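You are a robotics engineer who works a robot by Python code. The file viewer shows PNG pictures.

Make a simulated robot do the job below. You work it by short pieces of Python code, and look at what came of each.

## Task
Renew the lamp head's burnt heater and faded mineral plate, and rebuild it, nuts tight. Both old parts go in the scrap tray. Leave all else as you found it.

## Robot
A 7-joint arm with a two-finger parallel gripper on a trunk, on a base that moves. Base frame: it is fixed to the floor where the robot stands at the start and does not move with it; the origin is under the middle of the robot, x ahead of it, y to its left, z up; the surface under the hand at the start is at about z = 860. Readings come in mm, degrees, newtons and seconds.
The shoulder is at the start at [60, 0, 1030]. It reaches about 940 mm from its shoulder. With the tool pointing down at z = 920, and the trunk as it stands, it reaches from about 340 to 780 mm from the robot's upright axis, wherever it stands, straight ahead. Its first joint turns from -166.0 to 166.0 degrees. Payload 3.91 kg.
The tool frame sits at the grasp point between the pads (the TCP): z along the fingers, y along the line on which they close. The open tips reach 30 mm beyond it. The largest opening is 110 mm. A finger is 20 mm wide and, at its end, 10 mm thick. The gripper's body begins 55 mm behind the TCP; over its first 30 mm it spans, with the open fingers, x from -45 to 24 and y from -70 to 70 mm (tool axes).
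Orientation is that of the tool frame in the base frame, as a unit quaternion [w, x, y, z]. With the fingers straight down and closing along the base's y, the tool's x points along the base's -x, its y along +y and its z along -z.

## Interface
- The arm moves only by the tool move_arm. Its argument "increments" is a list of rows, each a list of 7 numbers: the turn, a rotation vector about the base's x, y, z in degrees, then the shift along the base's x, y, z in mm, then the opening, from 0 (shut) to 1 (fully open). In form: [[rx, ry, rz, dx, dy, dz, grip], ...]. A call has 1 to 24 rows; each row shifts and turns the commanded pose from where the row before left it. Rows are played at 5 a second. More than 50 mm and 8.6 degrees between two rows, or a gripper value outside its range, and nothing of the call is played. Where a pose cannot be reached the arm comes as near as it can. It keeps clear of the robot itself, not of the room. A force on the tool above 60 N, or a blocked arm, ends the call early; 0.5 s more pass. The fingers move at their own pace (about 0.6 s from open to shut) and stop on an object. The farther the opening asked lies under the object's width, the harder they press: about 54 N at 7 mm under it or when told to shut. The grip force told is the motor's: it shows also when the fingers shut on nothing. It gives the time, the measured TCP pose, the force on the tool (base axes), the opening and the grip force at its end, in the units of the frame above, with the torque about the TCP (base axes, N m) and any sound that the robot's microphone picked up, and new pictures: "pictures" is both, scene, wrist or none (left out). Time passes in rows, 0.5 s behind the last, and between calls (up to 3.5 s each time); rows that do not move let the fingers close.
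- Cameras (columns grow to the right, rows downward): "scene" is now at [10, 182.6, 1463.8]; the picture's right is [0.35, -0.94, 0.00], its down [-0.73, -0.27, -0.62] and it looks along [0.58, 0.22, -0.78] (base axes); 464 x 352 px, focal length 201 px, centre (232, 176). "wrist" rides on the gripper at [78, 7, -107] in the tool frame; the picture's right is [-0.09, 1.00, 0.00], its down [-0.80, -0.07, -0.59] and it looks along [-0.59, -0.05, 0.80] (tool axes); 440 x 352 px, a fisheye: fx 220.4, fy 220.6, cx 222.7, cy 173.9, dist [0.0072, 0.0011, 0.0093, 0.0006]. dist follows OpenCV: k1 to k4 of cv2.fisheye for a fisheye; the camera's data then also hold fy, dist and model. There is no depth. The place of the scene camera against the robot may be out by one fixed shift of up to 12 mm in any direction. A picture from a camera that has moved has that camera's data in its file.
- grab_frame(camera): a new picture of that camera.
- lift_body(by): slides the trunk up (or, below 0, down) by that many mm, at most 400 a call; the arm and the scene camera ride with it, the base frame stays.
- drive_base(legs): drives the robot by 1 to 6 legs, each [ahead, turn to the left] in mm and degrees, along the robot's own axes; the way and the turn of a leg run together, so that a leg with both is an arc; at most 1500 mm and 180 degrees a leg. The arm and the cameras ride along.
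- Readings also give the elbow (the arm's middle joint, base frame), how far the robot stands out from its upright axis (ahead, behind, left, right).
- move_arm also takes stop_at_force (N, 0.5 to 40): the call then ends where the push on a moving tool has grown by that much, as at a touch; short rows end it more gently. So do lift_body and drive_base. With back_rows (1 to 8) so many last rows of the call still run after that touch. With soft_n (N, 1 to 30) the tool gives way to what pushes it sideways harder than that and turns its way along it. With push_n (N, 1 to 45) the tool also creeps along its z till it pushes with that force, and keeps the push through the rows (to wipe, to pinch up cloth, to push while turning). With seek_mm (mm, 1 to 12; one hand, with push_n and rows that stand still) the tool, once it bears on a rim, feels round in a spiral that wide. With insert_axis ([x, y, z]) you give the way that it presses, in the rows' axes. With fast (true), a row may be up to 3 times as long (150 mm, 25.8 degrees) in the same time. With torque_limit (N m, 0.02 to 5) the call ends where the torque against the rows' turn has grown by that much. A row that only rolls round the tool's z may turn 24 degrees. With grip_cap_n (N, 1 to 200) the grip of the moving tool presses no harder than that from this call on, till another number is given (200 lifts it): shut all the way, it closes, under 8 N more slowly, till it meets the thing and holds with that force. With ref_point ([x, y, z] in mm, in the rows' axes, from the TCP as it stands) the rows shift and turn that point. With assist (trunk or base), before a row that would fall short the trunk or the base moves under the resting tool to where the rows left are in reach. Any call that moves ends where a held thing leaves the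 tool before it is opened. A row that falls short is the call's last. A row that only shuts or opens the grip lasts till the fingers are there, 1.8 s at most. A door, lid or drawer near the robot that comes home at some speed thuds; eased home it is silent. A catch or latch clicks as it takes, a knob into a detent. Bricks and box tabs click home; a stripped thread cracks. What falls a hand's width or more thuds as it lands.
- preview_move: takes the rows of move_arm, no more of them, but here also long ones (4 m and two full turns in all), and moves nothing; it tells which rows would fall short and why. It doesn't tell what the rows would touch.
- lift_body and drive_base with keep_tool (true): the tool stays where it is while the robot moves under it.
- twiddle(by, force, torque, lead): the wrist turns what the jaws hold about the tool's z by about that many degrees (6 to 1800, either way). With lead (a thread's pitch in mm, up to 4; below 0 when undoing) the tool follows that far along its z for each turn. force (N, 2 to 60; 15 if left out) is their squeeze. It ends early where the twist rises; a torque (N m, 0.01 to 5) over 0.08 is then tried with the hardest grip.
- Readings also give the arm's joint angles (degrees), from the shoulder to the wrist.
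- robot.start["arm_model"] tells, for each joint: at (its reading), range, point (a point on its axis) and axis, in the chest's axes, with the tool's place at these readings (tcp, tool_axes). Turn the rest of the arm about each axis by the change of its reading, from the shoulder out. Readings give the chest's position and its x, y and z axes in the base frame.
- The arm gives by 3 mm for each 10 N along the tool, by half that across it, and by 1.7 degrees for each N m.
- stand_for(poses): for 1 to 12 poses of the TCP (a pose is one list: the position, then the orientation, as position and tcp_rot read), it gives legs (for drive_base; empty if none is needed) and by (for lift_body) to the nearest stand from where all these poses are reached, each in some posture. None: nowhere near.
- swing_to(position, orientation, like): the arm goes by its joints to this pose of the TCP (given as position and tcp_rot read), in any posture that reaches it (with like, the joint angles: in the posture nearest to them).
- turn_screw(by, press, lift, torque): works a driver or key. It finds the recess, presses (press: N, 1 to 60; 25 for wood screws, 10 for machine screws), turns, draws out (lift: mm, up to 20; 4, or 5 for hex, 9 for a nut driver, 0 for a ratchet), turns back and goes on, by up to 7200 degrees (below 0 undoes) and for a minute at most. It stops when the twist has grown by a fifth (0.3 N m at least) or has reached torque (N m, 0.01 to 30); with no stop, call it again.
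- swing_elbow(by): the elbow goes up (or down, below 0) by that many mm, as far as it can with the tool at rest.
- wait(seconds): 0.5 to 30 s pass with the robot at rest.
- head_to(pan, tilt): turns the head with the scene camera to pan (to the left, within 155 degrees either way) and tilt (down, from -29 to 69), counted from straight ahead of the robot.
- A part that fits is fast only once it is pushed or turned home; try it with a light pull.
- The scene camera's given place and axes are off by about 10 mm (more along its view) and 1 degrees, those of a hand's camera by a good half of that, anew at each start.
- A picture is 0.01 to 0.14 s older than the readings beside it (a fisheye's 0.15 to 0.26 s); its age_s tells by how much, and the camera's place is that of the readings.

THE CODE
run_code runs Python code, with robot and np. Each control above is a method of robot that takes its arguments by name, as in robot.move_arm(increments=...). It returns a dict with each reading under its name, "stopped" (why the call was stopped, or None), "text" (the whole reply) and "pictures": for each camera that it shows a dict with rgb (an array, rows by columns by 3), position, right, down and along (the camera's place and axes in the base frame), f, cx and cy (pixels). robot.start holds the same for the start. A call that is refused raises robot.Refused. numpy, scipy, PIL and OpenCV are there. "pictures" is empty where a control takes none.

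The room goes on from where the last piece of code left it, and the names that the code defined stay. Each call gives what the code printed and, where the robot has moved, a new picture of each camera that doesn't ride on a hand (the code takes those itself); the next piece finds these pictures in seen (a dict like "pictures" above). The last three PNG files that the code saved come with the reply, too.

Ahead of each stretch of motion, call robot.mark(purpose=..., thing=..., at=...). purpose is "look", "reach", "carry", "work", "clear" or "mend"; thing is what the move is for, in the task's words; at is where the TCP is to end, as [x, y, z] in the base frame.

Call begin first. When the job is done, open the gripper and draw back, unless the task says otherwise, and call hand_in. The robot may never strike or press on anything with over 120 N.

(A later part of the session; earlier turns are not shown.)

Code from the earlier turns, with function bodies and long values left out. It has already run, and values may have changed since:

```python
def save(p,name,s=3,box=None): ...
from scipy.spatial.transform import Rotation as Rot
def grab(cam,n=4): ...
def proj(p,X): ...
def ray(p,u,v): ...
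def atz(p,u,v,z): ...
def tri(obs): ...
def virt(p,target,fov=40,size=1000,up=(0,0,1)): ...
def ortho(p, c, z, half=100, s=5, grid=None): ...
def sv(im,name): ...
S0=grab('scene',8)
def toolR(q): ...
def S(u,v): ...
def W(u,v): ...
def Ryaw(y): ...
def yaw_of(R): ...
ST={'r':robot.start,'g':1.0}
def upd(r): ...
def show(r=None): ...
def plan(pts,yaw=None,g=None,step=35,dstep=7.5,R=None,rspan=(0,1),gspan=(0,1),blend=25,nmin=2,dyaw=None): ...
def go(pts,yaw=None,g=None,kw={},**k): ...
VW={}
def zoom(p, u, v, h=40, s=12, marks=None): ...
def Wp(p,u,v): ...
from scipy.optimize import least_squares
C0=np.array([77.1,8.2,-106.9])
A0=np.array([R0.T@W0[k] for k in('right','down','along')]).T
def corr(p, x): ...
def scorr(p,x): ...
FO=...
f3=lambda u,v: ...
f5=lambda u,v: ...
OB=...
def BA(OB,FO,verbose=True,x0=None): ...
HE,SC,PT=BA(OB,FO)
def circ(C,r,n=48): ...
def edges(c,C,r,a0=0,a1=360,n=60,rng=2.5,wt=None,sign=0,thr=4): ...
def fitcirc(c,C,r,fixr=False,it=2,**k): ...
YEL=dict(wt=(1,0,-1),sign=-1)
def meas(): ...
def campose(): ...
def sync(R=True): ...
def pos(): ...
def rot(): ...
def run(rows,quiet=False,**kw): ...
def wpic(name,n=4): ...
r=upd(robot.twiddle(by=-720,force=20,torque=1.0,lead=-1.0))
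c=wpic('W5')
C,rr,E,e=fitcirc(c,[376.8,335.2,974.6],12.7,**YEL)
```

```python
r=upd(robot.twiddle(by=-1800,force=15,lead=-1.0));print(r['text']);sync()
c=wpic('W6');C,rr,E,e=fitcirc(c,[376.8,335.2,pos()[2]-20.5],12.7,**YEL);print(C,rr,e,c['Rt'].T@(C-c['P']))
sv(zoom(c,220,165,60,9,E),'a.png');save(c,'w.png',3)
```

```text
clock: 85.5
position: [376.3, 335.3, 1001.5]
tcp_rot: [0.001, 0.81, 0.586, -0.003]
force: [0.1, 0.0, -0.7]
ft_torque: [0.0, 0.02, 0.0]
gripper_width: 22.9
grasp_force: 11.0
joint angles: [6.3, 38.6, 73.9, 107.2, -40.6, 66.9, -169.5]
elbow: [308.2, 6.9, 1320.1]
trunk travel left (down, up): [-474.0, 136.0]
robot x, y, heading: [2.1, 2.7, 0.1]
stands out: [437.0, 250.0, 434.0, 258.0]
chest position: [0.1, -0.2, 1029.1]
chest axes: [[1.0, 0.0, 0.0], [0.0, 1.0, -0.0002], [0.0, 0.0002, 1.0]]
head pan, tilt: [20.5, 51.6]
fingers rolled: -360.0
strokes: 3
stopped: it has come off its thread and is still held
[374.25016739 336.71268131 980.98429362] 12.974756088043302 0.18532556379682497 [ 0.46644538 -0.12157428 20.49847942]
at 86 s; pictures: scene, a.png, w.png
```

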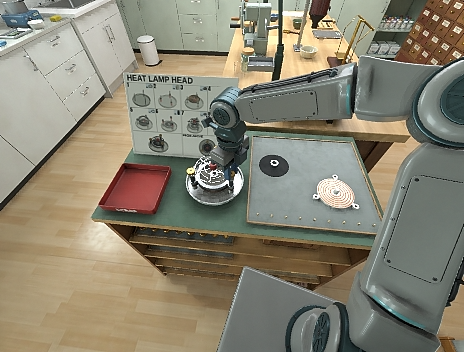

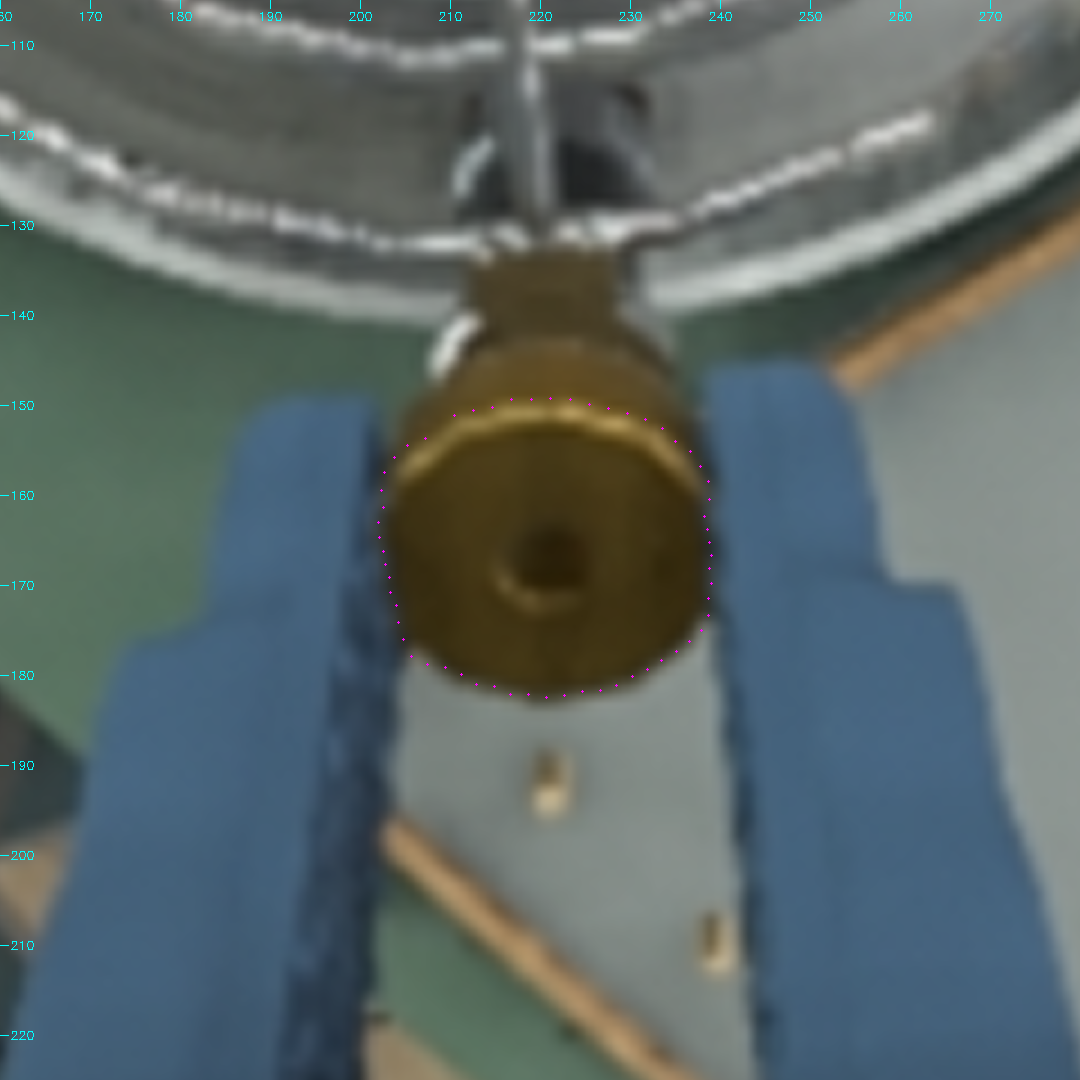

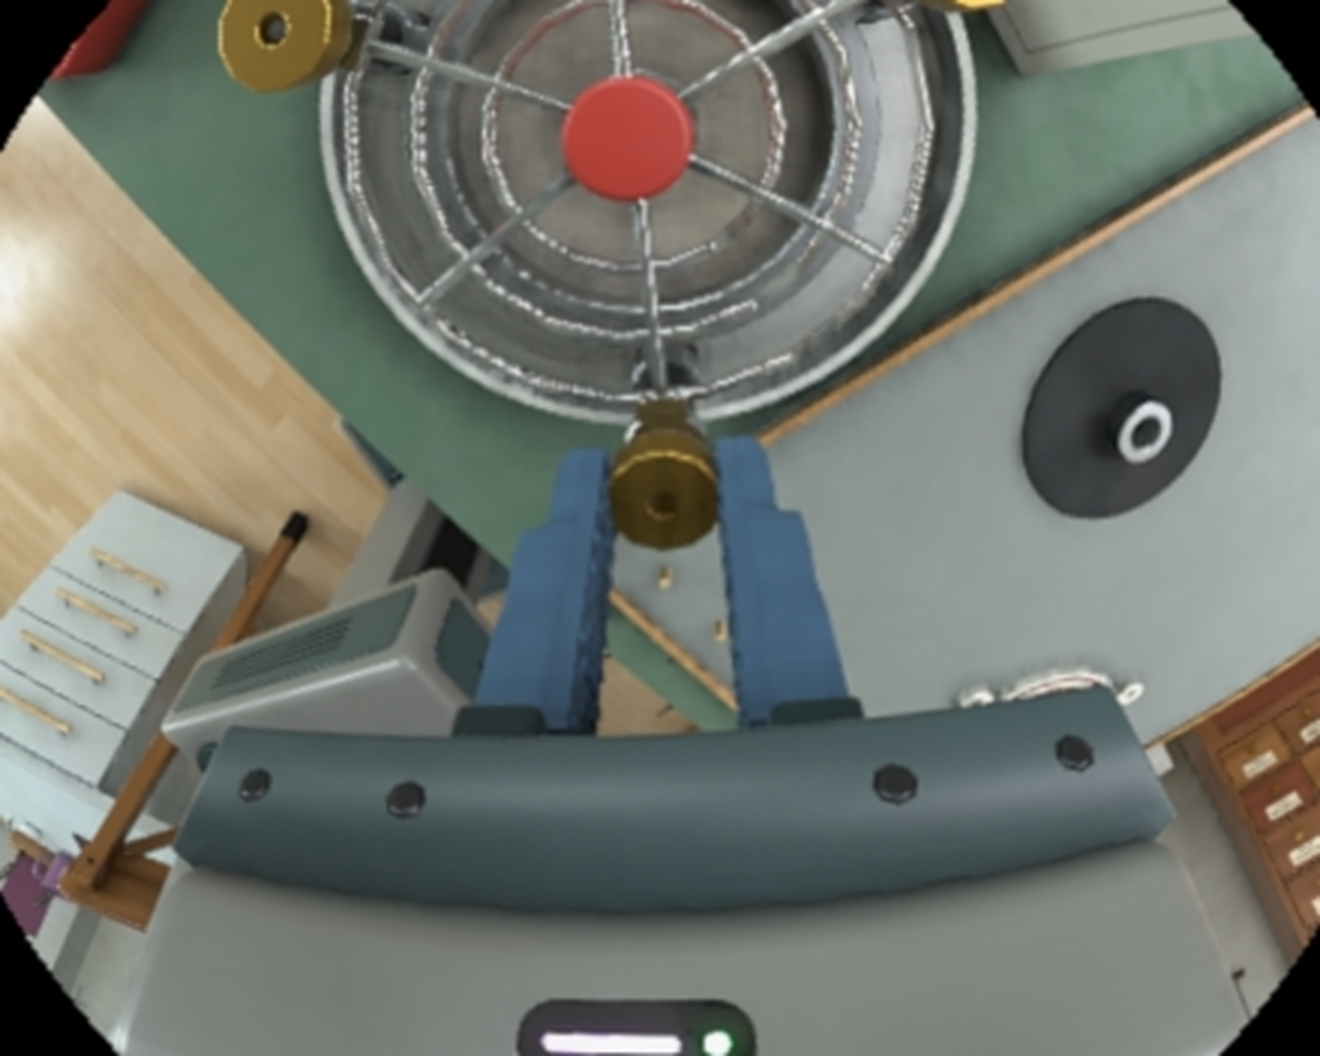

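```python
RED=dict(wt=(1,-.5,-.5),sign=-1)
ims=[]
for v in ['W0','W1','W2','W3','W5','W6']:
    c=corr(VW[v],HE);u=proj(c,PT['knob'])
    if v in('W5','W6'): C,r,E,e=fitcirc(c,PT['knob'],10,rng=4,it=3,**RED)
    else: C,r,E,e=fitcirc(c,PT['knob'],10,it=3,wt=(1,0,0),sign=-1)
    u=proj(c,C);print(v,C.round(2),round(r,2),round(e,2),u.round(2),len(E));ims.append(zoom(c,int(u[0]),int(u[1]),28,7,E))
sv(np.vstack([np.hstack(ims[:3]),np.hstack(ims[3:])]),'a.png')
ims=[]
for v,k in [('W0','peg1'),('W1','peg1'),('W2','peg1'),('W5','peg1'),('W6','peg1'),('W6','n2')]:
    c=corr(VW[v],HE);u=proj(c,PT[k]);print(v,u);ims.append(zoom(c,int(u[0]),int(u[1]),12 if k=='peg1' else 24,16 if k=='peg1' else 8,u))
sv(np.vstack([np.hstack(ims[:3]),np.hstack(ims[3:])]),'b.png')
ims=[]
for v in ['W1','W2','W3','W4','W5','W6']:
    c=corr(VW[v],HE);C,r,E,e=fitcirc(c,[558,226,884],15,rng=4,it=3,wt=(1,1,1),sign=-1)
    C2,r2,E2,e2=fitcirc(c,[558,226,866],57,rng=6,it=3,wt=(1,1,1),sign=1)
    u=proj(c,C);print(v,C.round(2),round(r,2),round(e,2),u.round(2),C2.round(2),round(r2,2),round(e2,2),proj(c,C2).round(2));ims.append(zoom(c,int(u[0]),int(u[1]),48,4,np.vstack([E,E2])))
sv(np.vstack([np.hstack(ims[:3]),np.hstack(ims[3:])]),'c.png')
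```

```text
W0 [398.33 404.94 973.29] 11.21 0.22 [220.91 133.77] 54
W1 [398.14 406.02 973.29] 11.35 0.3 [240.58 194.6 ] 56
W2 [397.57 404.39 973.29] 11.21 0.38 [231.46 221.89] 55
W3 [400.53 405.62 973.29] 11.09 0.36 [228.02 238.35] 59
W5 [398.57 406.1  973.29] 11.88 0.05 [207.05  47.97] 60
W6 [397.38 407.2  973.29] 11.81 0.06 [208.71  45.77] 60
W0 [112.61200086  81.98172982]
W1 [231.4633041    3.45155299]
W2 [ 2.23780591e+02 -8.42539190e-02]
W5 [220.93581856 196.01099887]
W6 [222.36742741 192.6998745 ]
W6 [92.14220478 13.06224199]
W1 [556.64 225.62 884.  ] 14.91 0.14 [77.26 92.6 ] [558.77 225.08 866.  ] 58.12 0.17 [82.75 89.35]
W2 [555.04 226.11 884.  ] 14.85 0.16 [ 57.49 102.46] [557.79 225.34 866.  ] 57.98 0.25 [63.98 98.44]
W3 [558.04 224.6  884.  ] 14.93 0.18 [ 45.04 107.25] [560.8  224.01 866.  ] 58.45 0.22 [ 52.34 102.67]
W4 [558.58 224.54 884.  ] 14.93 0.16 [ 45.59 106.21] [561.51 223.77 866.  ] 58.7 0.32 [ 52.77 101.65]
W5 [557.7  226.57 884.  ] 14.92 0.12 [384.   147.06] [559.77 224.08 866.  ] 58.76 0.24 [378.14 141.42]
W6 [555.71 228.25 884.  ] 14.79 0.18 [381.53 143.97] [557.56 225.9  866.  ] 58.37 0.2 [375.68 138.49]
at 86 s; pictures: a.png, b.png, c.png
```

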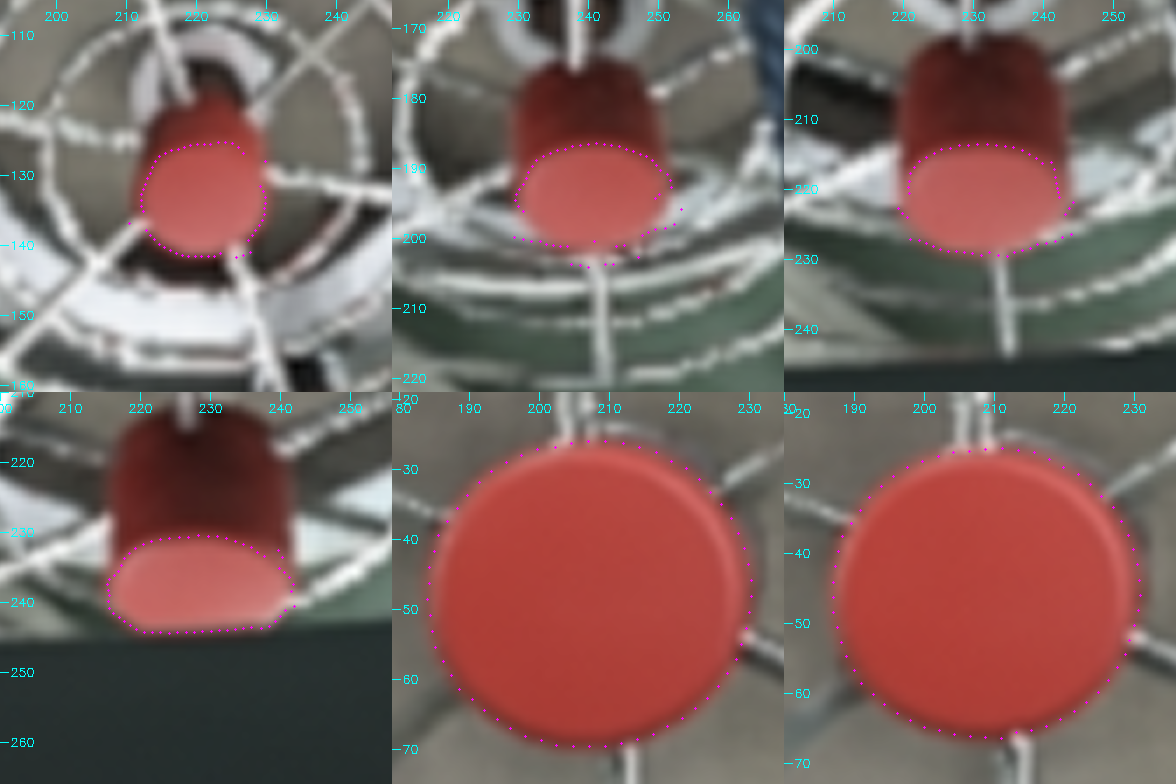

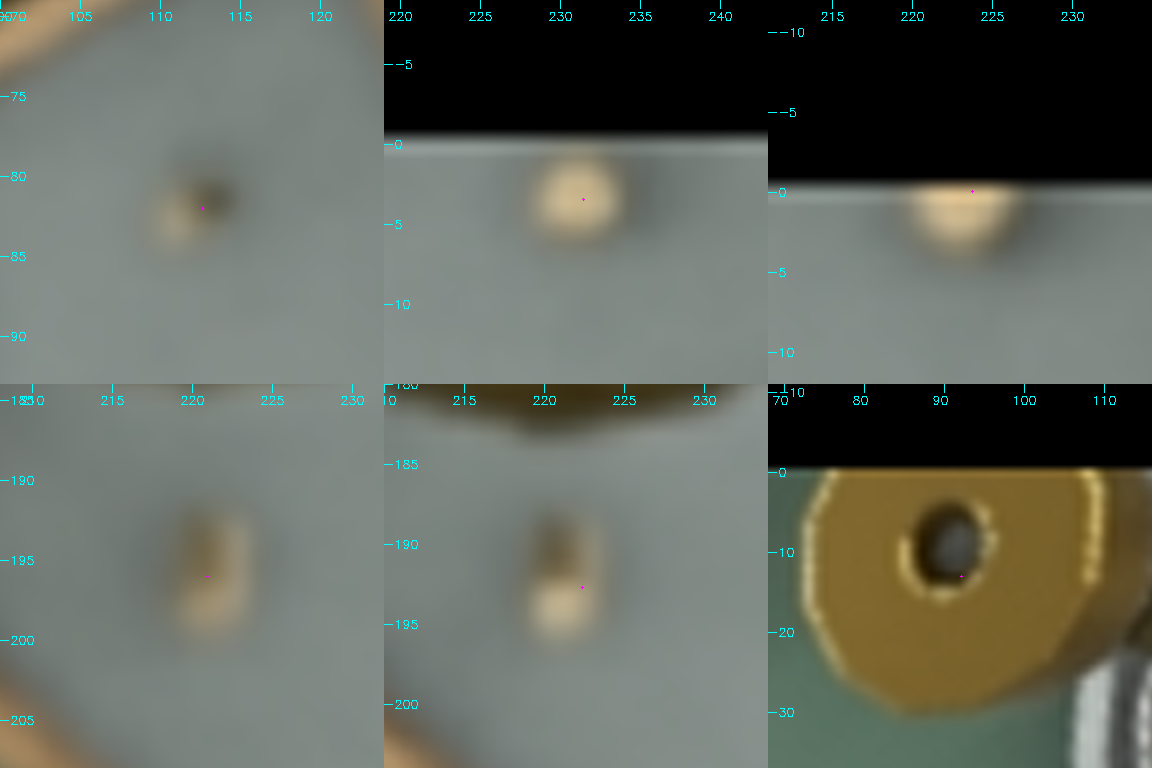

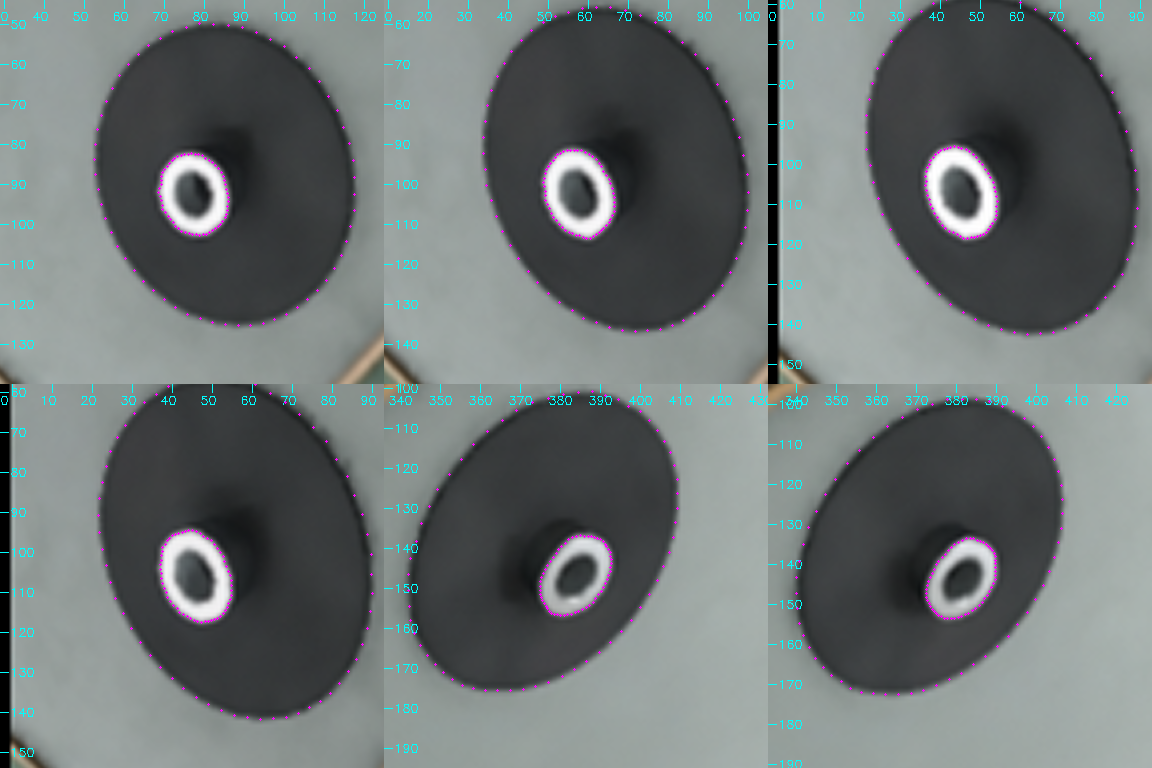

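```python
def nuis(c,d):
    q=dict(c);Rm=Rot.from_rotvec(d[3:],degrees=True).as_matrix()
    q['P']=c['P']+d[:3];q['position']=q['P']+Rm@(c['position']-c['P']);q['Rt']=Rm@c['Rt']
    for k in('right','down','along'):q[k]=Rm@c[k]
    return q
CAM={}
def BA(OB,FO,verbose=True,only=None):
    global HE,SC
    names=list(OB);X0=[]
    vs=sorted({o[0] for k in OB for o in OB[k]}-{'S'})
    for k in names: X0.append(PT[k] if k in PT else tri([(scorr(S0,SC) if o[0]=='S' else corr(VW[o[0]],HE),o[1],o[2]) for o in OB[k]])[0])
    nb=15+6*len(vs)
    byv={v:[(i,o) for i,k in enumerate(names) for o in OB[k] if o[0]==v] for v in vs+['S']}
    Rt0={v:corr(VW[v],np.zeros(6))['Rt'] for v in VW}
    def mk(x,v):
        p=VW[v];d=x[15+6*vs.index(v):21+6*vs.index(v)]
        Rt=Rot.from_rotvec(d[3:],degrees=True).as_matrix()@Rt0[v];A=Rt@Rot.from_rotvec(x[3:6],degrees=True).as_matrix()@A0
        q=dict(p);q['P']=p['P']+d[:3];q['Rt']=Rt;q['position']=q['P']+Rt@(C0+x[:3]);q['right'],q['down'],q['along']=A.T;return q
    def res(x,det=False):
        cams={v:mk(x,v) for v in vs};cams['S']=scorr(S0,x[6:12]);r=[];D={};X=x[nb:].reshape(-1,3)
        for v,L in byv.items():
            if not L: continue
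            e=proj(cams[v],np.array([X[i]+[0,0,o[4] if len(o)>4 else 0] for i,o in L]))-np.array([o[1:3] for i,o in L])
            r+=list((e/np.array([o[3] if len(o)>3 else .6 for i,o in L])[:,None]).ravel())
            if det:
                for (i,o),ee in zip(L,e): D[(names[i],v)]=ee.round(1)
        for v,sx,sy,u,w in FO:
            c=cams[v];e=proj(c,c['P']+c['Rt']@[sx*(10+x[12]),sy*(c['w']/2+x[13]),30+x[14]])-[u,w];r+=list(e/.5);D[(v,sx,sy)]=np.round(e,1)
        r+=list(x[:3]/5)+list(x[3:6]/.7)+list(x[6:9]/10)+list(x[9:12]/1)+[x[12]/1,x[13]/.7,x[14]/1]
        r+=list((x[15:nb].reshape(-1,6)/[.6,.6,.6,.2,.2,.2]).ravel())
        return (D,cams) if det else np.array(r)
    s=least_squares(res,np.r_[HE,SC,np.zeros(nb-12),np.ravel(X0)],loss='soft_l1',max_nfev=40)
    sd=np.sqrt(np.diag(np.linalg.pinv(s.jac.T@s.jac)))
    for i,k in enumerate(names): PT[k]=s.x[nb+3*i:nb+3+3*i]
    D,cams=res(s.x,True);CAM.update(cams);HE,SC=s.x[:6],s.x[6:12]
    if verbose:
        print('he',s.x[:6].round(2),sd[:6].round(2),'sc',s.x[6:12].round(2),'fing',s.x[12:15].round(2),'cost',round(s.cost,1))
        for i,k in enumerate(names):
            if only is None or k in only: print(k,PT[k].round(1),sd[nb+3*i:nb+3+3*i].round(1))
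        for v in vs:
            if only is None or v in only: print(v,cams[v]['P'].round(1),VW[v]['P'].round(1),np.round(VW[v].get('cmd',0),1),cams[v]['Rt'][:,2].round(4))
        print({k:list(map(float,v)) for k,v in D.items() if np.abs(v).max()>.7})
def obs(k,v,C,sig=.25,dz=0,c=None):
    c=c or corr(VW[v],HE);u=proj(c,C);OB.setdefault(k,[]);OB[k]=[o for o in OB[k] if o[0]!=v]+[(v,float(u[0]),float(u[1]),sig,dz)]
for v in['W0','W1','W2','W3','W4','W5']:
    c=corr(VW[v],HE);dz=2. if v=='W5' else 0;C,r,E,e=fitcirc(c,[376,335,972.6+dz],12.7,it=3,**YEL);obs('n3',v,C,dz=dz,sig=.4 if v=='W5' else .25)
for v in ['W1','W2','W3','W4','W5','W6']:
    c=corr(VW[v],HE);C,r,E,e=fitcirc(c,[558,226,884],15,rng=4,it=3,wt=(1,1,1),sign=-1);obs('hub',v,C)
    C2,r2,E2,e2=fitcirc(c,[558,226,866],57,rng=6,it=3,wt=(1,1,1),sign=1);obs('plate',v,C2,.35)
OB['knob']=[('W0',220.91,133.77,.3),('W1',240.58,194.3,.4),('W2',231.46,221.6,.4),('W5',207.05,47.97,.25),('W6',208.71,45.77,.25),OB['knob'][2]]
OB['peg1']=[('W0',111,82.9,.4),('W1',231,3.4,.3),('W5',221.3,197.8,.4),('W6',221.1,193.9,.3)]
OB['peg1b']=[('W0',113.3,81.3),('W5',221.3,193.3),('W6',221.2,189.6),('W1',231,3.4)]
OB['n2']=[('W0',264.14,91.68,.25),('W6',90.3,9.8,.5),OB['n2'][1]]
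OB['n1']=[('W0',236.33,178.3,.4),('W1',189.07,221.29,.3),OB['n1'][2]]
OB['pc']=[('W0',*f3(645,505),1),('W1',*f3(457,491),1),('W2',*f3(415,534),1),('W6',*f3(1025,76),1)]
OB['c1']+=[('W2',*f3(803,35)),('W5',191.8,192.2)];OB['c2']+=[('W2',*f3(195,590))]
BA(OB,FO)
```

```text
he [ 3.06 -0.35 10.36 -0.02  0.22 -0.21] [0.85 0.48 1.39 0.11 0.25 0.2 ] sc [  1.09  11.84 -11.99   0.46  -0.26  -0.42] fing [-0.55  0.52 -0.27] cost 27.6
n3 [375.9 335.4 972.8] [0.4 0.4 1.2]
n1 [470.2 421.3 972.7] [1.  0.9 1.6]
n2 [348.3 459.6 972.8] [0.7 0.7 1.5]
knob [398.5 405.6 973. ] [0.5 0.5 1.4]
c1 [292.1 252.9 872. ] [1.1 1.  3.3]
c2 [699.9 353.7 866.5] [5.1 1.7 4.2]
peg1 [328.5 226.8 874.8] [0.8 1.1 2.5]
hub [557.6 225.6 882.4] [1.6 1.1 2. ]
peg6 [383.7  11.8 873.2] [2.5 4.9 5. ]
ear [459.9  58.4 872.4] [3.2 4.4 5.1]
ear2 [573.4   3.3 874.3] [4.9 5.4 5.7]
two [ 580.6  705.9 1089.4] [22.9 21.8 10.6]
plate [557.8 225.3 867.1] [1.7 1.2 2.2]
peg1b [327.8 225.7 864.3] [0.9 1.4 2.9]
pc [531.4 380.7 864.1] [2.4 1.1 3.6]
W0 [ 359.6  409.7 1123.7] [ 359.5  409.4 1123.7] 0 [ 4.0e-04  1.3e-03 -1.0e+00]
W1 [ 386.8  329.6 1050.6] [ 386.6  329.7 1050.6] 0 [-3.9e-03  9.0e-04 -1.0e+00]
W2 [ 376.8  333.6 1013.6] [ 376.5  333.7 1012. ] 0 [-2.0e-04 -9.4e-03 -1.0e+00]
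W3 [374.3 335.  992.8] [375.6 334.8 993. ] [375.4 334.8 993. ] [ 0.003  0.003 -1.   ]
W4 [375.9 335.2 992.7] [377. 335. 993.] [377.  334.9 993. ] [ 0.0027  0.0011 -1.    ]
W5 [376.1 335.8 995.2] [376.2 335.7 995.4] [376.2 335.7 995.4] [-3.5e-03 -7.0e-04 -1.0e+00]
W6 [ 375.5  335.3 1001.4] [ 374.3  336.3 1001.5] [ 374.3  336.3 1001.5] [-0.0027 -0.0054 -1.    ]
{('c1', 'W0'): [-1.1, 0.4], ('pc', 'W0'): [-0.1, 2.8], ('pc', 'W2'): [0.9, -0.0], ('c1', 'W5'): [-3.3, -1.4]}
at 86 s; pictures: none, as the robot has not moved
```

```python
ST['cp']=np.array([375.6,335.4,1001.4]);ST['g']=0.0
robot.mark(purpose='carry',thing='first nut',at=[328,226,906])
rows=plan([(375.6,335.4,1040),(335,240,1010),(328.3,226.4,940)],104,0.0,dyaw=104-yaw_of(rot())%360,rspan=(0.08,1),blend=15,dstep=8.5)
print(len(rows),robot.preview_move(increments=rows[:24])['text'])
```

```text
24 every row is in reach
at 86 s; pictures: scene
```

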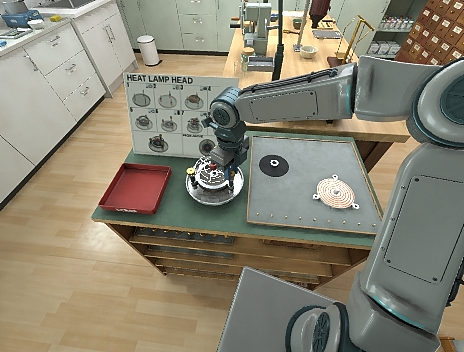

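```python
r=run(rows,grip_cap_n=20)
c=wpic('W7');save(c,'w.png',3)
def tp(c,t): return c['P']+c['Rt']@np.array(t,float)
sv(zoom(c,220,140,45,12,np.vstack([proj(c,PT['peg1']),proj(c,PT['peg1b'])]+[proj(c,tp(c,[7*np.cos(a),7*np.sin(a),42])) for a in np.linspace(-1.5,1.5,12)])),'a.png')
```

```text
t 90.8 p [330.2, 224.2, 939.4] yaw 104.2 zt [-0.     0.003 -1.   ] F [-0.3, 0.3, -1.1] T [0.0, 0.01, -0.01] w 22.8 gf 16.4 j [7.6, 15.6, 52.6, 131.5, -19.0, 40.4, -45.5] stop None
   cmd [328.3 226.4 940. ]
at 91 s; pictures: scene, w.png, a.png
```

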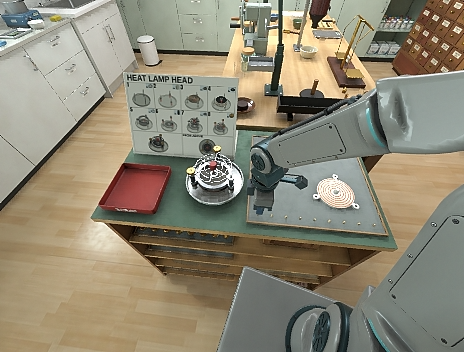

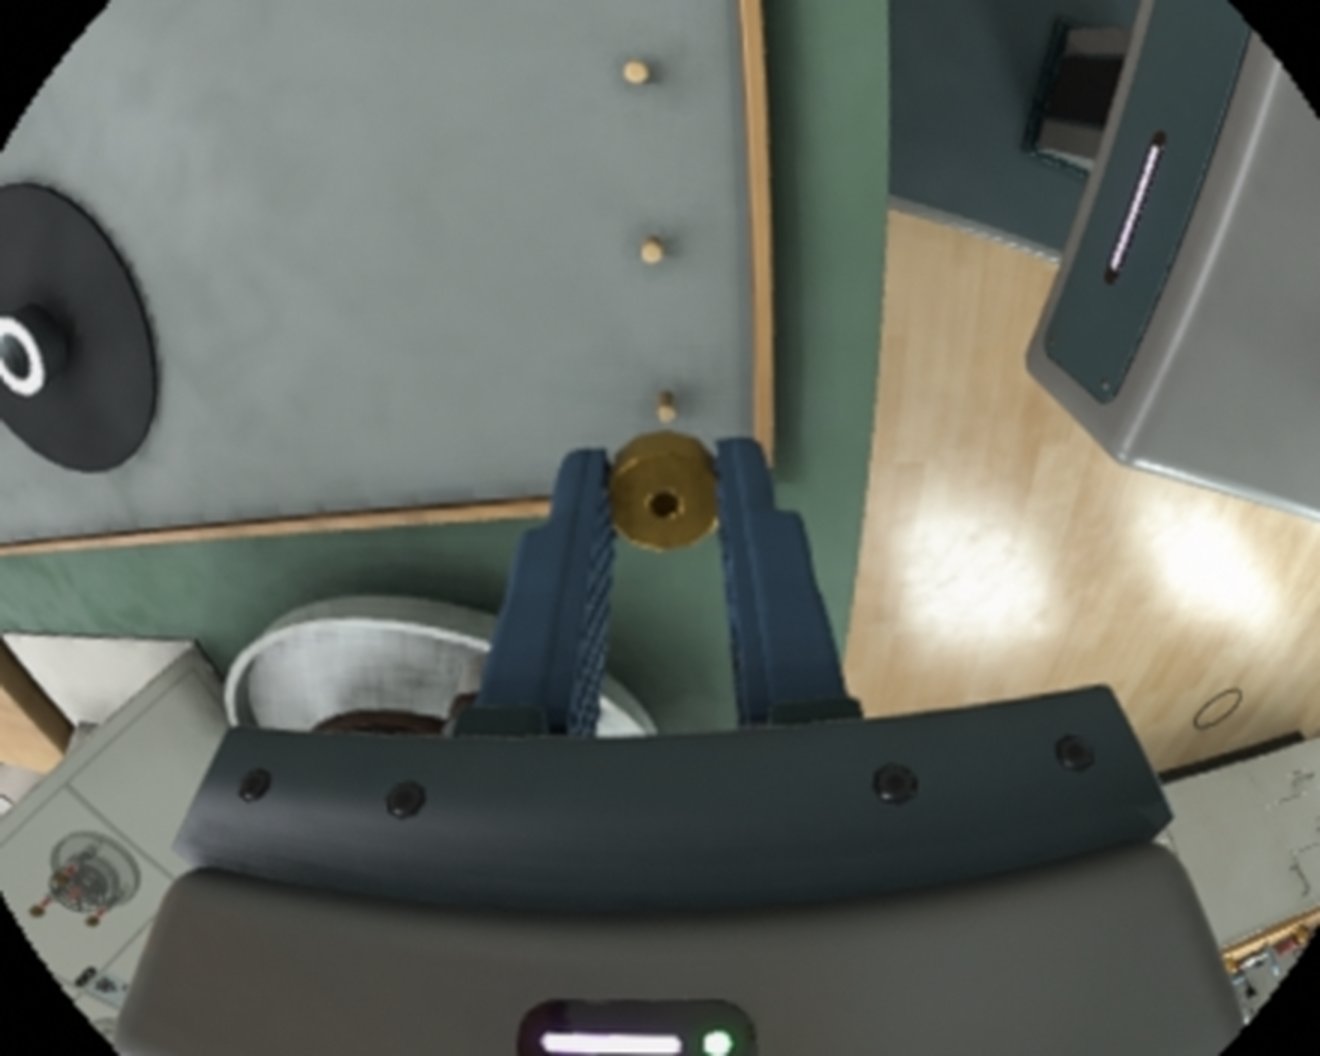

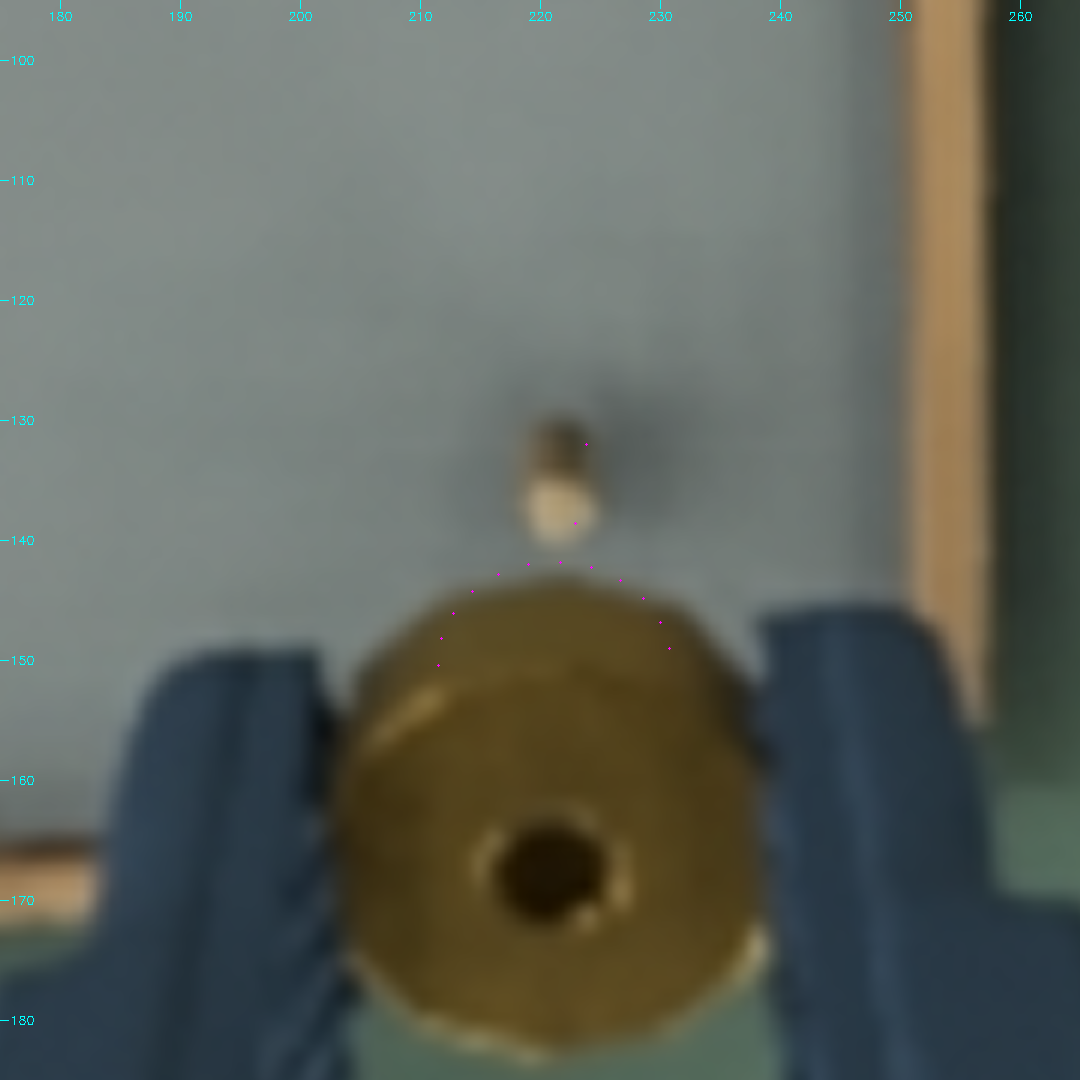

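```python
def blob(c,u,v,r=4,wt=(1,0,-1)):
    im=c['rgb'].astype(float)@np.array(wt)
    for _ in range(3):
        j,i=np.meshgrid(np.arange(int(u)-r-2,int(u)+r+4),np.arange(int(v)-r-2,int(v)+r+4))
        m=(np.hypot(j-u,i-v)<=r+1.)&(i>=0)&(j>=0);w=im[np.clip(i,0,351),np.clip(j,0,439)];lo,hi=np.percentile(w[m],10),w[m].max()
        w=np.clip((w-lo)/(hi-lo)-.35,0,.3)*m;u,v=(w*j).sum()/w.sum(),(w*i).sum()/w.sum()
    return float(u),float(v)
b=[blob(c,*x,wt=(1,.3,-.6)) for x in[(221.6,137.8),(217,83.4),(211.7,23.8)]];print(b)
OB['peg1'].append(('W7',*b[0],.25));OB['peg1b'].append(('W7',221.8,132.3,.5))
OB['peg2']=[('W7',*b[1],.25),('W5',239.6,215.7,.5),('W0',*f3(278,284),.7)]
OB['peg3']=[('W7',*b[2],.25),('W0',*f3(230,315),.7)]
C2,r2,E2,e2=fitcirc(c,PT['plate'],58,rng=4,it=3,wt=(1,1,1),sign=1);print(C2,r2,e2);obs('plate','W7',C2,.6)
OB['pc']=[o for o in OB['pc'] if o[0]!='W0']+[('W7',*f3(196,641),1)];OB['c1']=[o for o in OB['c1'] if o[0]!='W5']
BA(OB,FO,only=['peg1','peg1b','peg2','peg3','W7','pc','n1','n2','n3'])
c=CAM['W7']
def tool(c,X): return c['Rt'].T@(np.array(X)-c['P'])
def attz(c,u,v,z):
    d=c['Rt'].T@ray(c,u,v);o=tool(c,c['position']);return o+d*(z-o[2])/d[2]
print('peg',tool(c,PT['peg1']),'nut hole',attz(c,220.5,167.6,20.2))
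S1=grab('scene',8);save(S1,'s.png',9,(118,65,245,175))
```

```text
[(221.41123865774364, 137.4391705764208), (216.4904973841654, 83.88503178920354), (211.19935887604535, 23.613063430305772)]
[557.91336709 222.96291014 867.06865329] 57.93932386566952 0.2848506113562266
he [ 3.220e+00 -3.900e-01  1.026e+01  1.000e-02  2.000e-01 -3.100e-01] [0.79 0.46 1.33 0.11 0.19 0.2 ] sc [-1.01  9.22 -8.79  0.57 -0.2  -0.36] fing [-0.55  0.58 -0.25] cost 21.5
n3 [376.1 335.4 972.5] [0.4 0.4 1.2]
n1 [470.4 421.5 972.5] [1.  0.9 1.6]
n2 [348.2 459.8 972.8] [0.6 0.7 1.5]
peg1 [329.  226.5 874.6] [0.6 0.6 1.5]
peg1b [328.6 226.1 865.2] [0.7 0.7 1.7]
pc [533.6 381.2 861.4] [1.8 1.2 2.7]
peg2 [339.8 183.  874.3] [0.8 0.7 1.8]
peg3 [350.5 139.5 873.8] [0.9 0.9 3.3]
W7 [329.4 225.  940.1] [330.2 224.8 939.8] [328.3 226.4 940. ] [-9.0e-04  2.1e-03 -1.0e+00]
{('pc', 'W1'): [-0.8, -0.6]}
peg [-1.42672118e+00 -3.70076344e-04  6.55123696e+01] nut hole [-0.14247091 -0.25090969 20.2       ]
at 91 s; pictures: s.png
```

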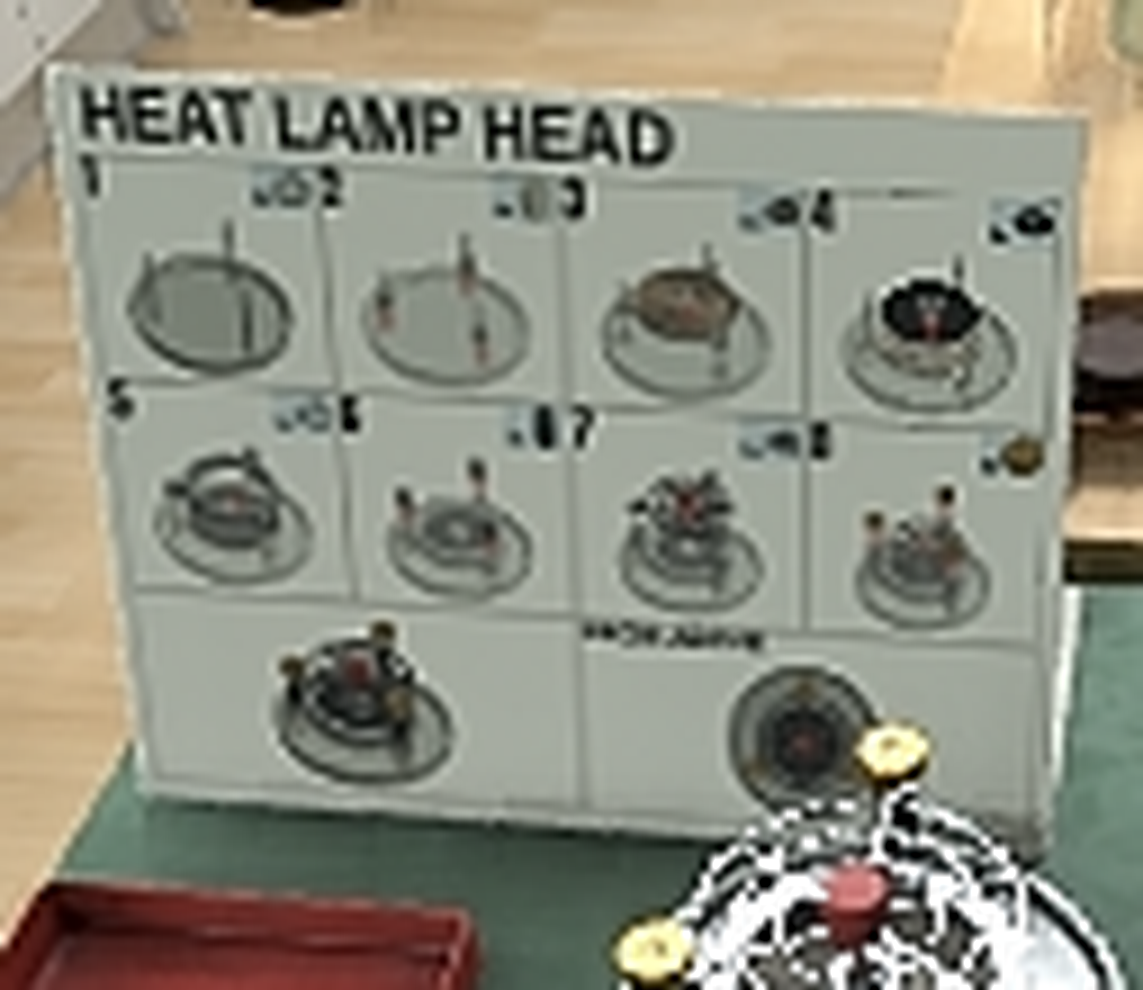

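```python
P=pos()+[-.55,1.2,0]
r=go([P+[0,0,-15],P+[0,0,-47]],step=5,kw=dict(stop_at_force=4))
c=wpic('W8');sv(zoom(c,220,160,45,10),'a.png')
```

```text
t 93.6 p [330.1, 227.5, 900.9] yaw 104.2 zt [ 0. -0. -1.] F [0.2, -0.1, 1.1] T [0.02, 0.01, -0.03] w 22.8 gf 16.4 j [0.9, 21.2, 46.5, 133.3, -27.2, 34.9, -37.7] stop stopped in row 11: the force on the tool changed by as much as was asked; the commanded pose now lies on the row's line, as far along as the tool got
   cmd [329.8 227.8 900.9]
   {'stopped in row 11': "the force on the tool changed by as much as was asked; the commanded pose now lies on the row's line, as far along as the tool got"}
at 94 s; pictures: scene, a.png
```

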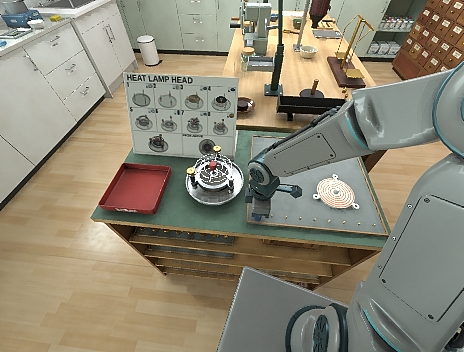

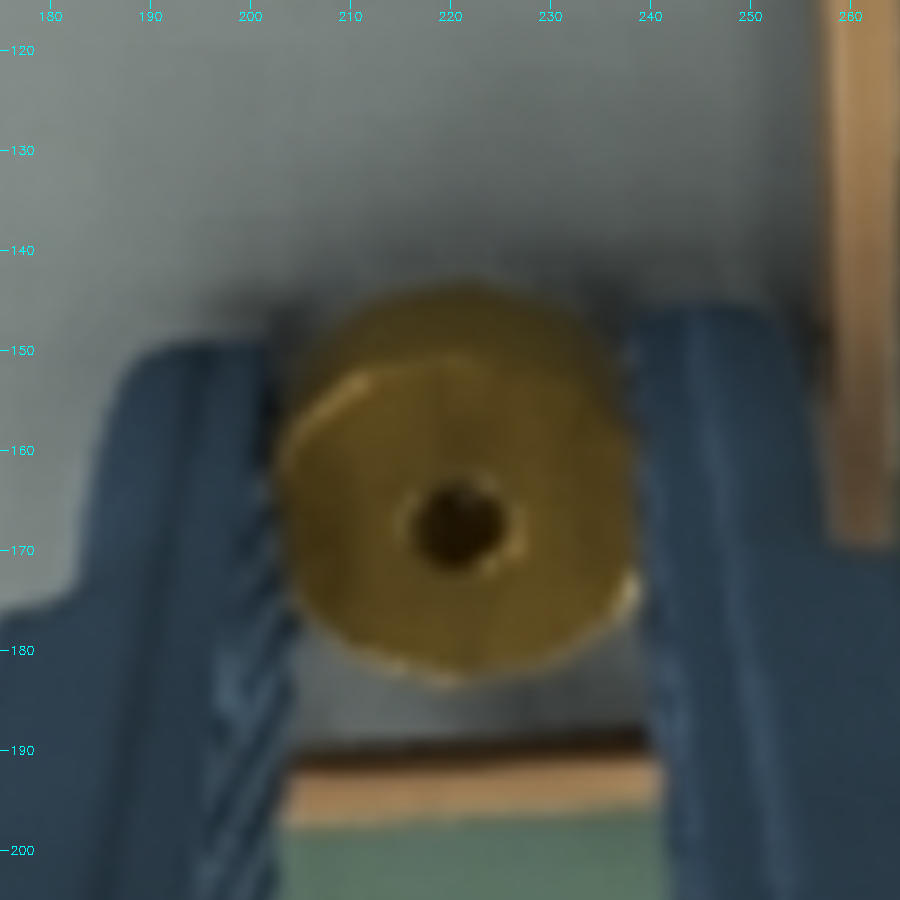

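```python
PARK={'nut1':pos()}
robot.mark(purpose='clear',thing='first nut',at=[330,228,930])
run([[0,0,0,0,0,0,.36],[0,0,0,0,0,0,.36]])
robot.mark(purpose='reach',thing='second nut',at=[348,460,993])
P=pos();N2=np.array([348.2,459.8,993])
r=go([P+[0,0,40],(328,270,1035),N2+[0,0,45],N2+[0,0,6]],14,0.36,step=30,rspan=(.1,.9))
r=go([N2],step=4,kw=dict(stop_at_force=6))
def nutoff(c,z=20.3,r=12.7):
    C=tp(c,[0,0,z]);C,rr,E,e=fitcirc(c,C,r,it=4,rng=3.5,**YEL);t=tool(c,C);return t,rr,e,E,C
c=wpic('W9');t,rr,e,E,C=nutoff(c);print(t,rr,e,C);sv(zoom(c,220,160,45,10,E),'a.png');save(c,'w.png',3)
```

```text
t 94.3 p [329.9, 227.7, 900.6] yaw 104.2 zt [-0.002  0.001 -1.   ] F [-0.1, -0.2, 2.0] T [-0.03, 0.08, -0.02] w 39.5 gf 0.0 j [1.0, 21.2, 46.6, 133.1, -27.1, 35.1, -37.9] stop None
   cmd [329.8 227.8 900.9]
   {'mean force': [0.12, 0.01, 2.26]}
t 98.6 p [346.5, 458.8, 999.1] yaw 14.5 zt [ 0.001 -0.004 -1.   ] F [0.0, -0.1, -0.5] T [0.0, -0.04, -0.03] w 39.5 gf 0.1 j [-33.3, 33.4, 35.8, 90.2, -21.1, 63.5, 59.8] stop None
   cmd [348.2 459.8 999. ]
t 99.5 p [346.6, 458.8, 993.6] yaw 14.5 zt [ 0.001 -0.004 -1.   ] F [-0.2, 0.7, 0.0] T [0.0, 0.0, -0.06] w 39.5 gf 0.0 j [-33.3, 33.7, 35.6, 90.7, -21.3, 62.8, 59.9] stop None
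   cmd [348.2 459.8 993. ]
[-3.42835113  1.4093115  20.28873012] 12.789490840535175 0.14810728154845787 [349.11247404 460.51298799 972.73581347]
at 99 s; pictures: scene, a.png, w.png
```

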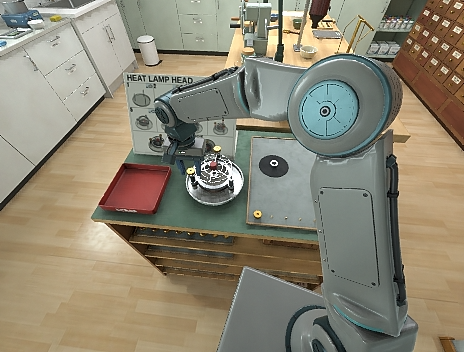

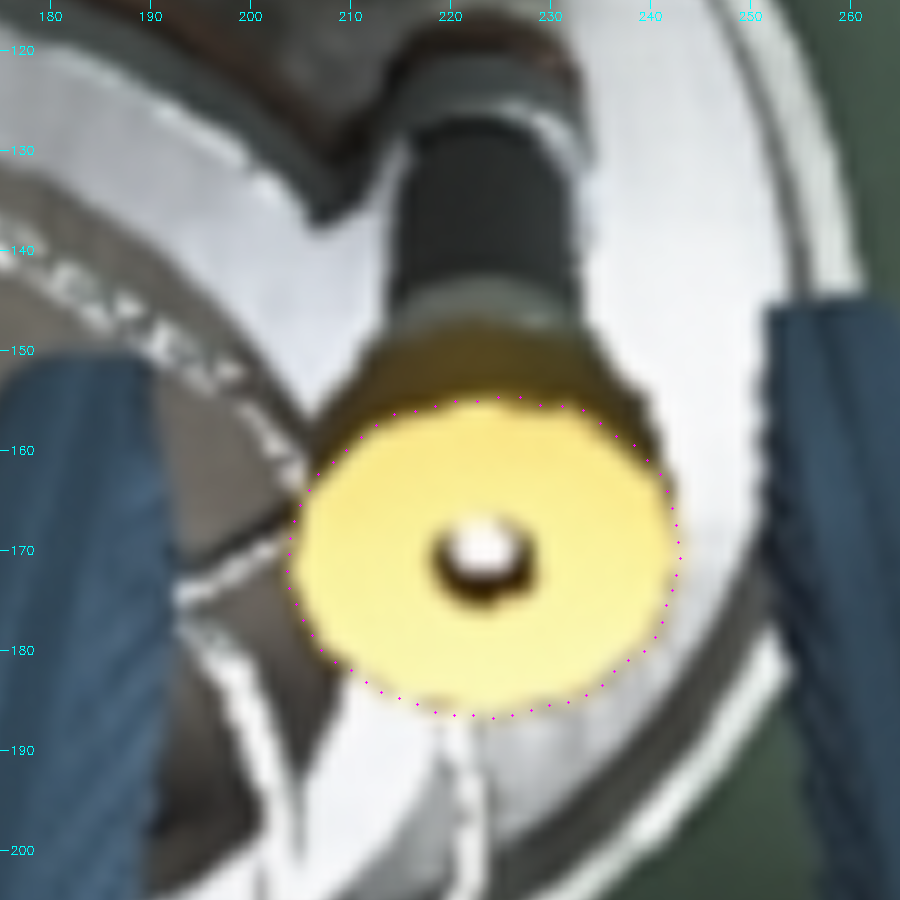

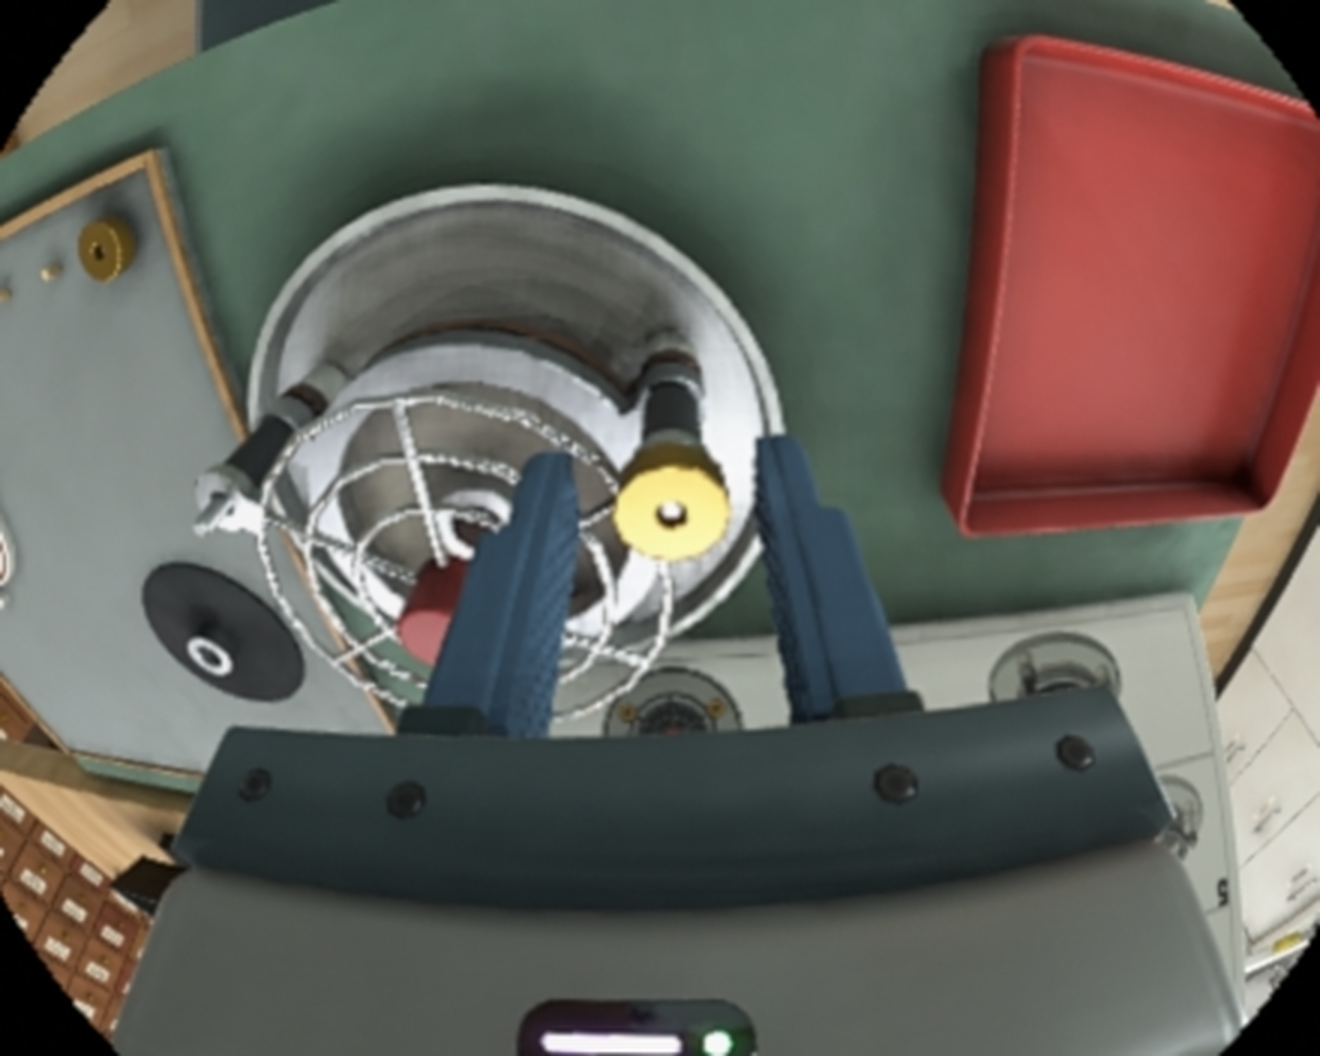

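```python
import re
def run(rows,quiet=False,**kw):
    for i in range(0,len(rows),24):
        ch=rows[i:i+24];off=meas()[0]-ST['cp']
        r=upd(robot.move_arm(increments=ch,**kw)); ST['g']=ch[-1][6]
        m=re.search(r'stopped in row (\d+)',r['stopped'] or '')
        if any(k in kw for k in('push_n','soft_n','seek_mm')):
            ST['cp']=meas()[0]-off
            for w in ch: ST['cR']=Rot.from_rotvec(w[:3],degrees=True).as_matrix()@ST['cR']
        elif r['stopped'] and not(m and "row's line" in r['stopped']): sync()
        else:
            k=int(m.group(1)) if m else len(ch)
            a=np.array(ch);Pl=ST['cp']+np.vstack([np.zeros(3),np.cumsum(a[:k,3:6],0)]);tt=k
            if m:
                T=np.linspace(0,k,40*k+1);Q=np.stack([np.interp(T,np.arange(k+1),Pl[:,j]) for j in range(3)],1)
                d=np.linalg.norm(Q-(meas()[0]-off*[1,1,.5]),axis=1)-1e-6*T;tt=T[d.argmin()];ST['g']=ch[k-1][6]
            for j,w in enumerate(ch[:k]):
                f=np.clip(tt-j,0,1);ST['cp']=ST['cp']+f*np.array(w[3:6]);ST['cR']=Rot.from_rotvec(f*np.array(w[:3]),degrees=True).as_matrix()@ST['cR']
        if r['stopped']: break
    if not quiet:
        show(r);print('   cmd',ST['cp'].round(1))
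        ex=[k for k in r if k not in robot.start and k not in('pictures',"joints allow a turn about the tool's z of") and not k.startswith('stopped in')]
        if ex: print('  ',{k:r[k] for k in ex})
    return r
def tshift(tx,ty): return Ryaw(yaw_of(rot()))@np.array([tx,ty,0.])
def twid(**k):
    y0=yaw_of(meas()[1]);z0=meas()[0][2];r=upd(robot.twiddle(**k));show(r)
    print({k:r[k] for k in r if k not in robot.start and k!='pictures'})
    P,Rm=meas();ST['cp'][2]+=P[2]-z0;ST['cR']=Rot.from_euler('z',yaw_of(Rm)-y0,degrees=True).as_matrix()@ST['cR']
    ST['g']=0.0 if r['grasp_force']>3 else r['gripper_width']/110;return r
obs('n2','W9',C)
d=tshift(-3.3,1.6)
r=run([[0,0,0,*d,0.33],[0,0,0,0,0,0,0.33]])
c=wpic('W10');t,rr,e,E,C=nutoff(c);print(t,rr,e,C);obs('n2','W10',C)
```

```text
t 100.0 p [350.1, 462.1, 991.5] yaw 14.0 zt [-0.003 -0.004 -1.   ] F [0.4, 0.7, 0.2] T [0.04, 0.0, 0.0] w 36.5 gf 0.1 j [-33.6, 34.2, 35.3, 89.9, -21.4, 63.1, 60.2] stop None
   cmd [351.  462.2 993. ]
[-1.74496895 -0.04154607 20.29632205] 12.743233068174458 0.13738484327709255 [351.67212531 461.79633856 971.18263692]
at 100 s; pictures: scene
```

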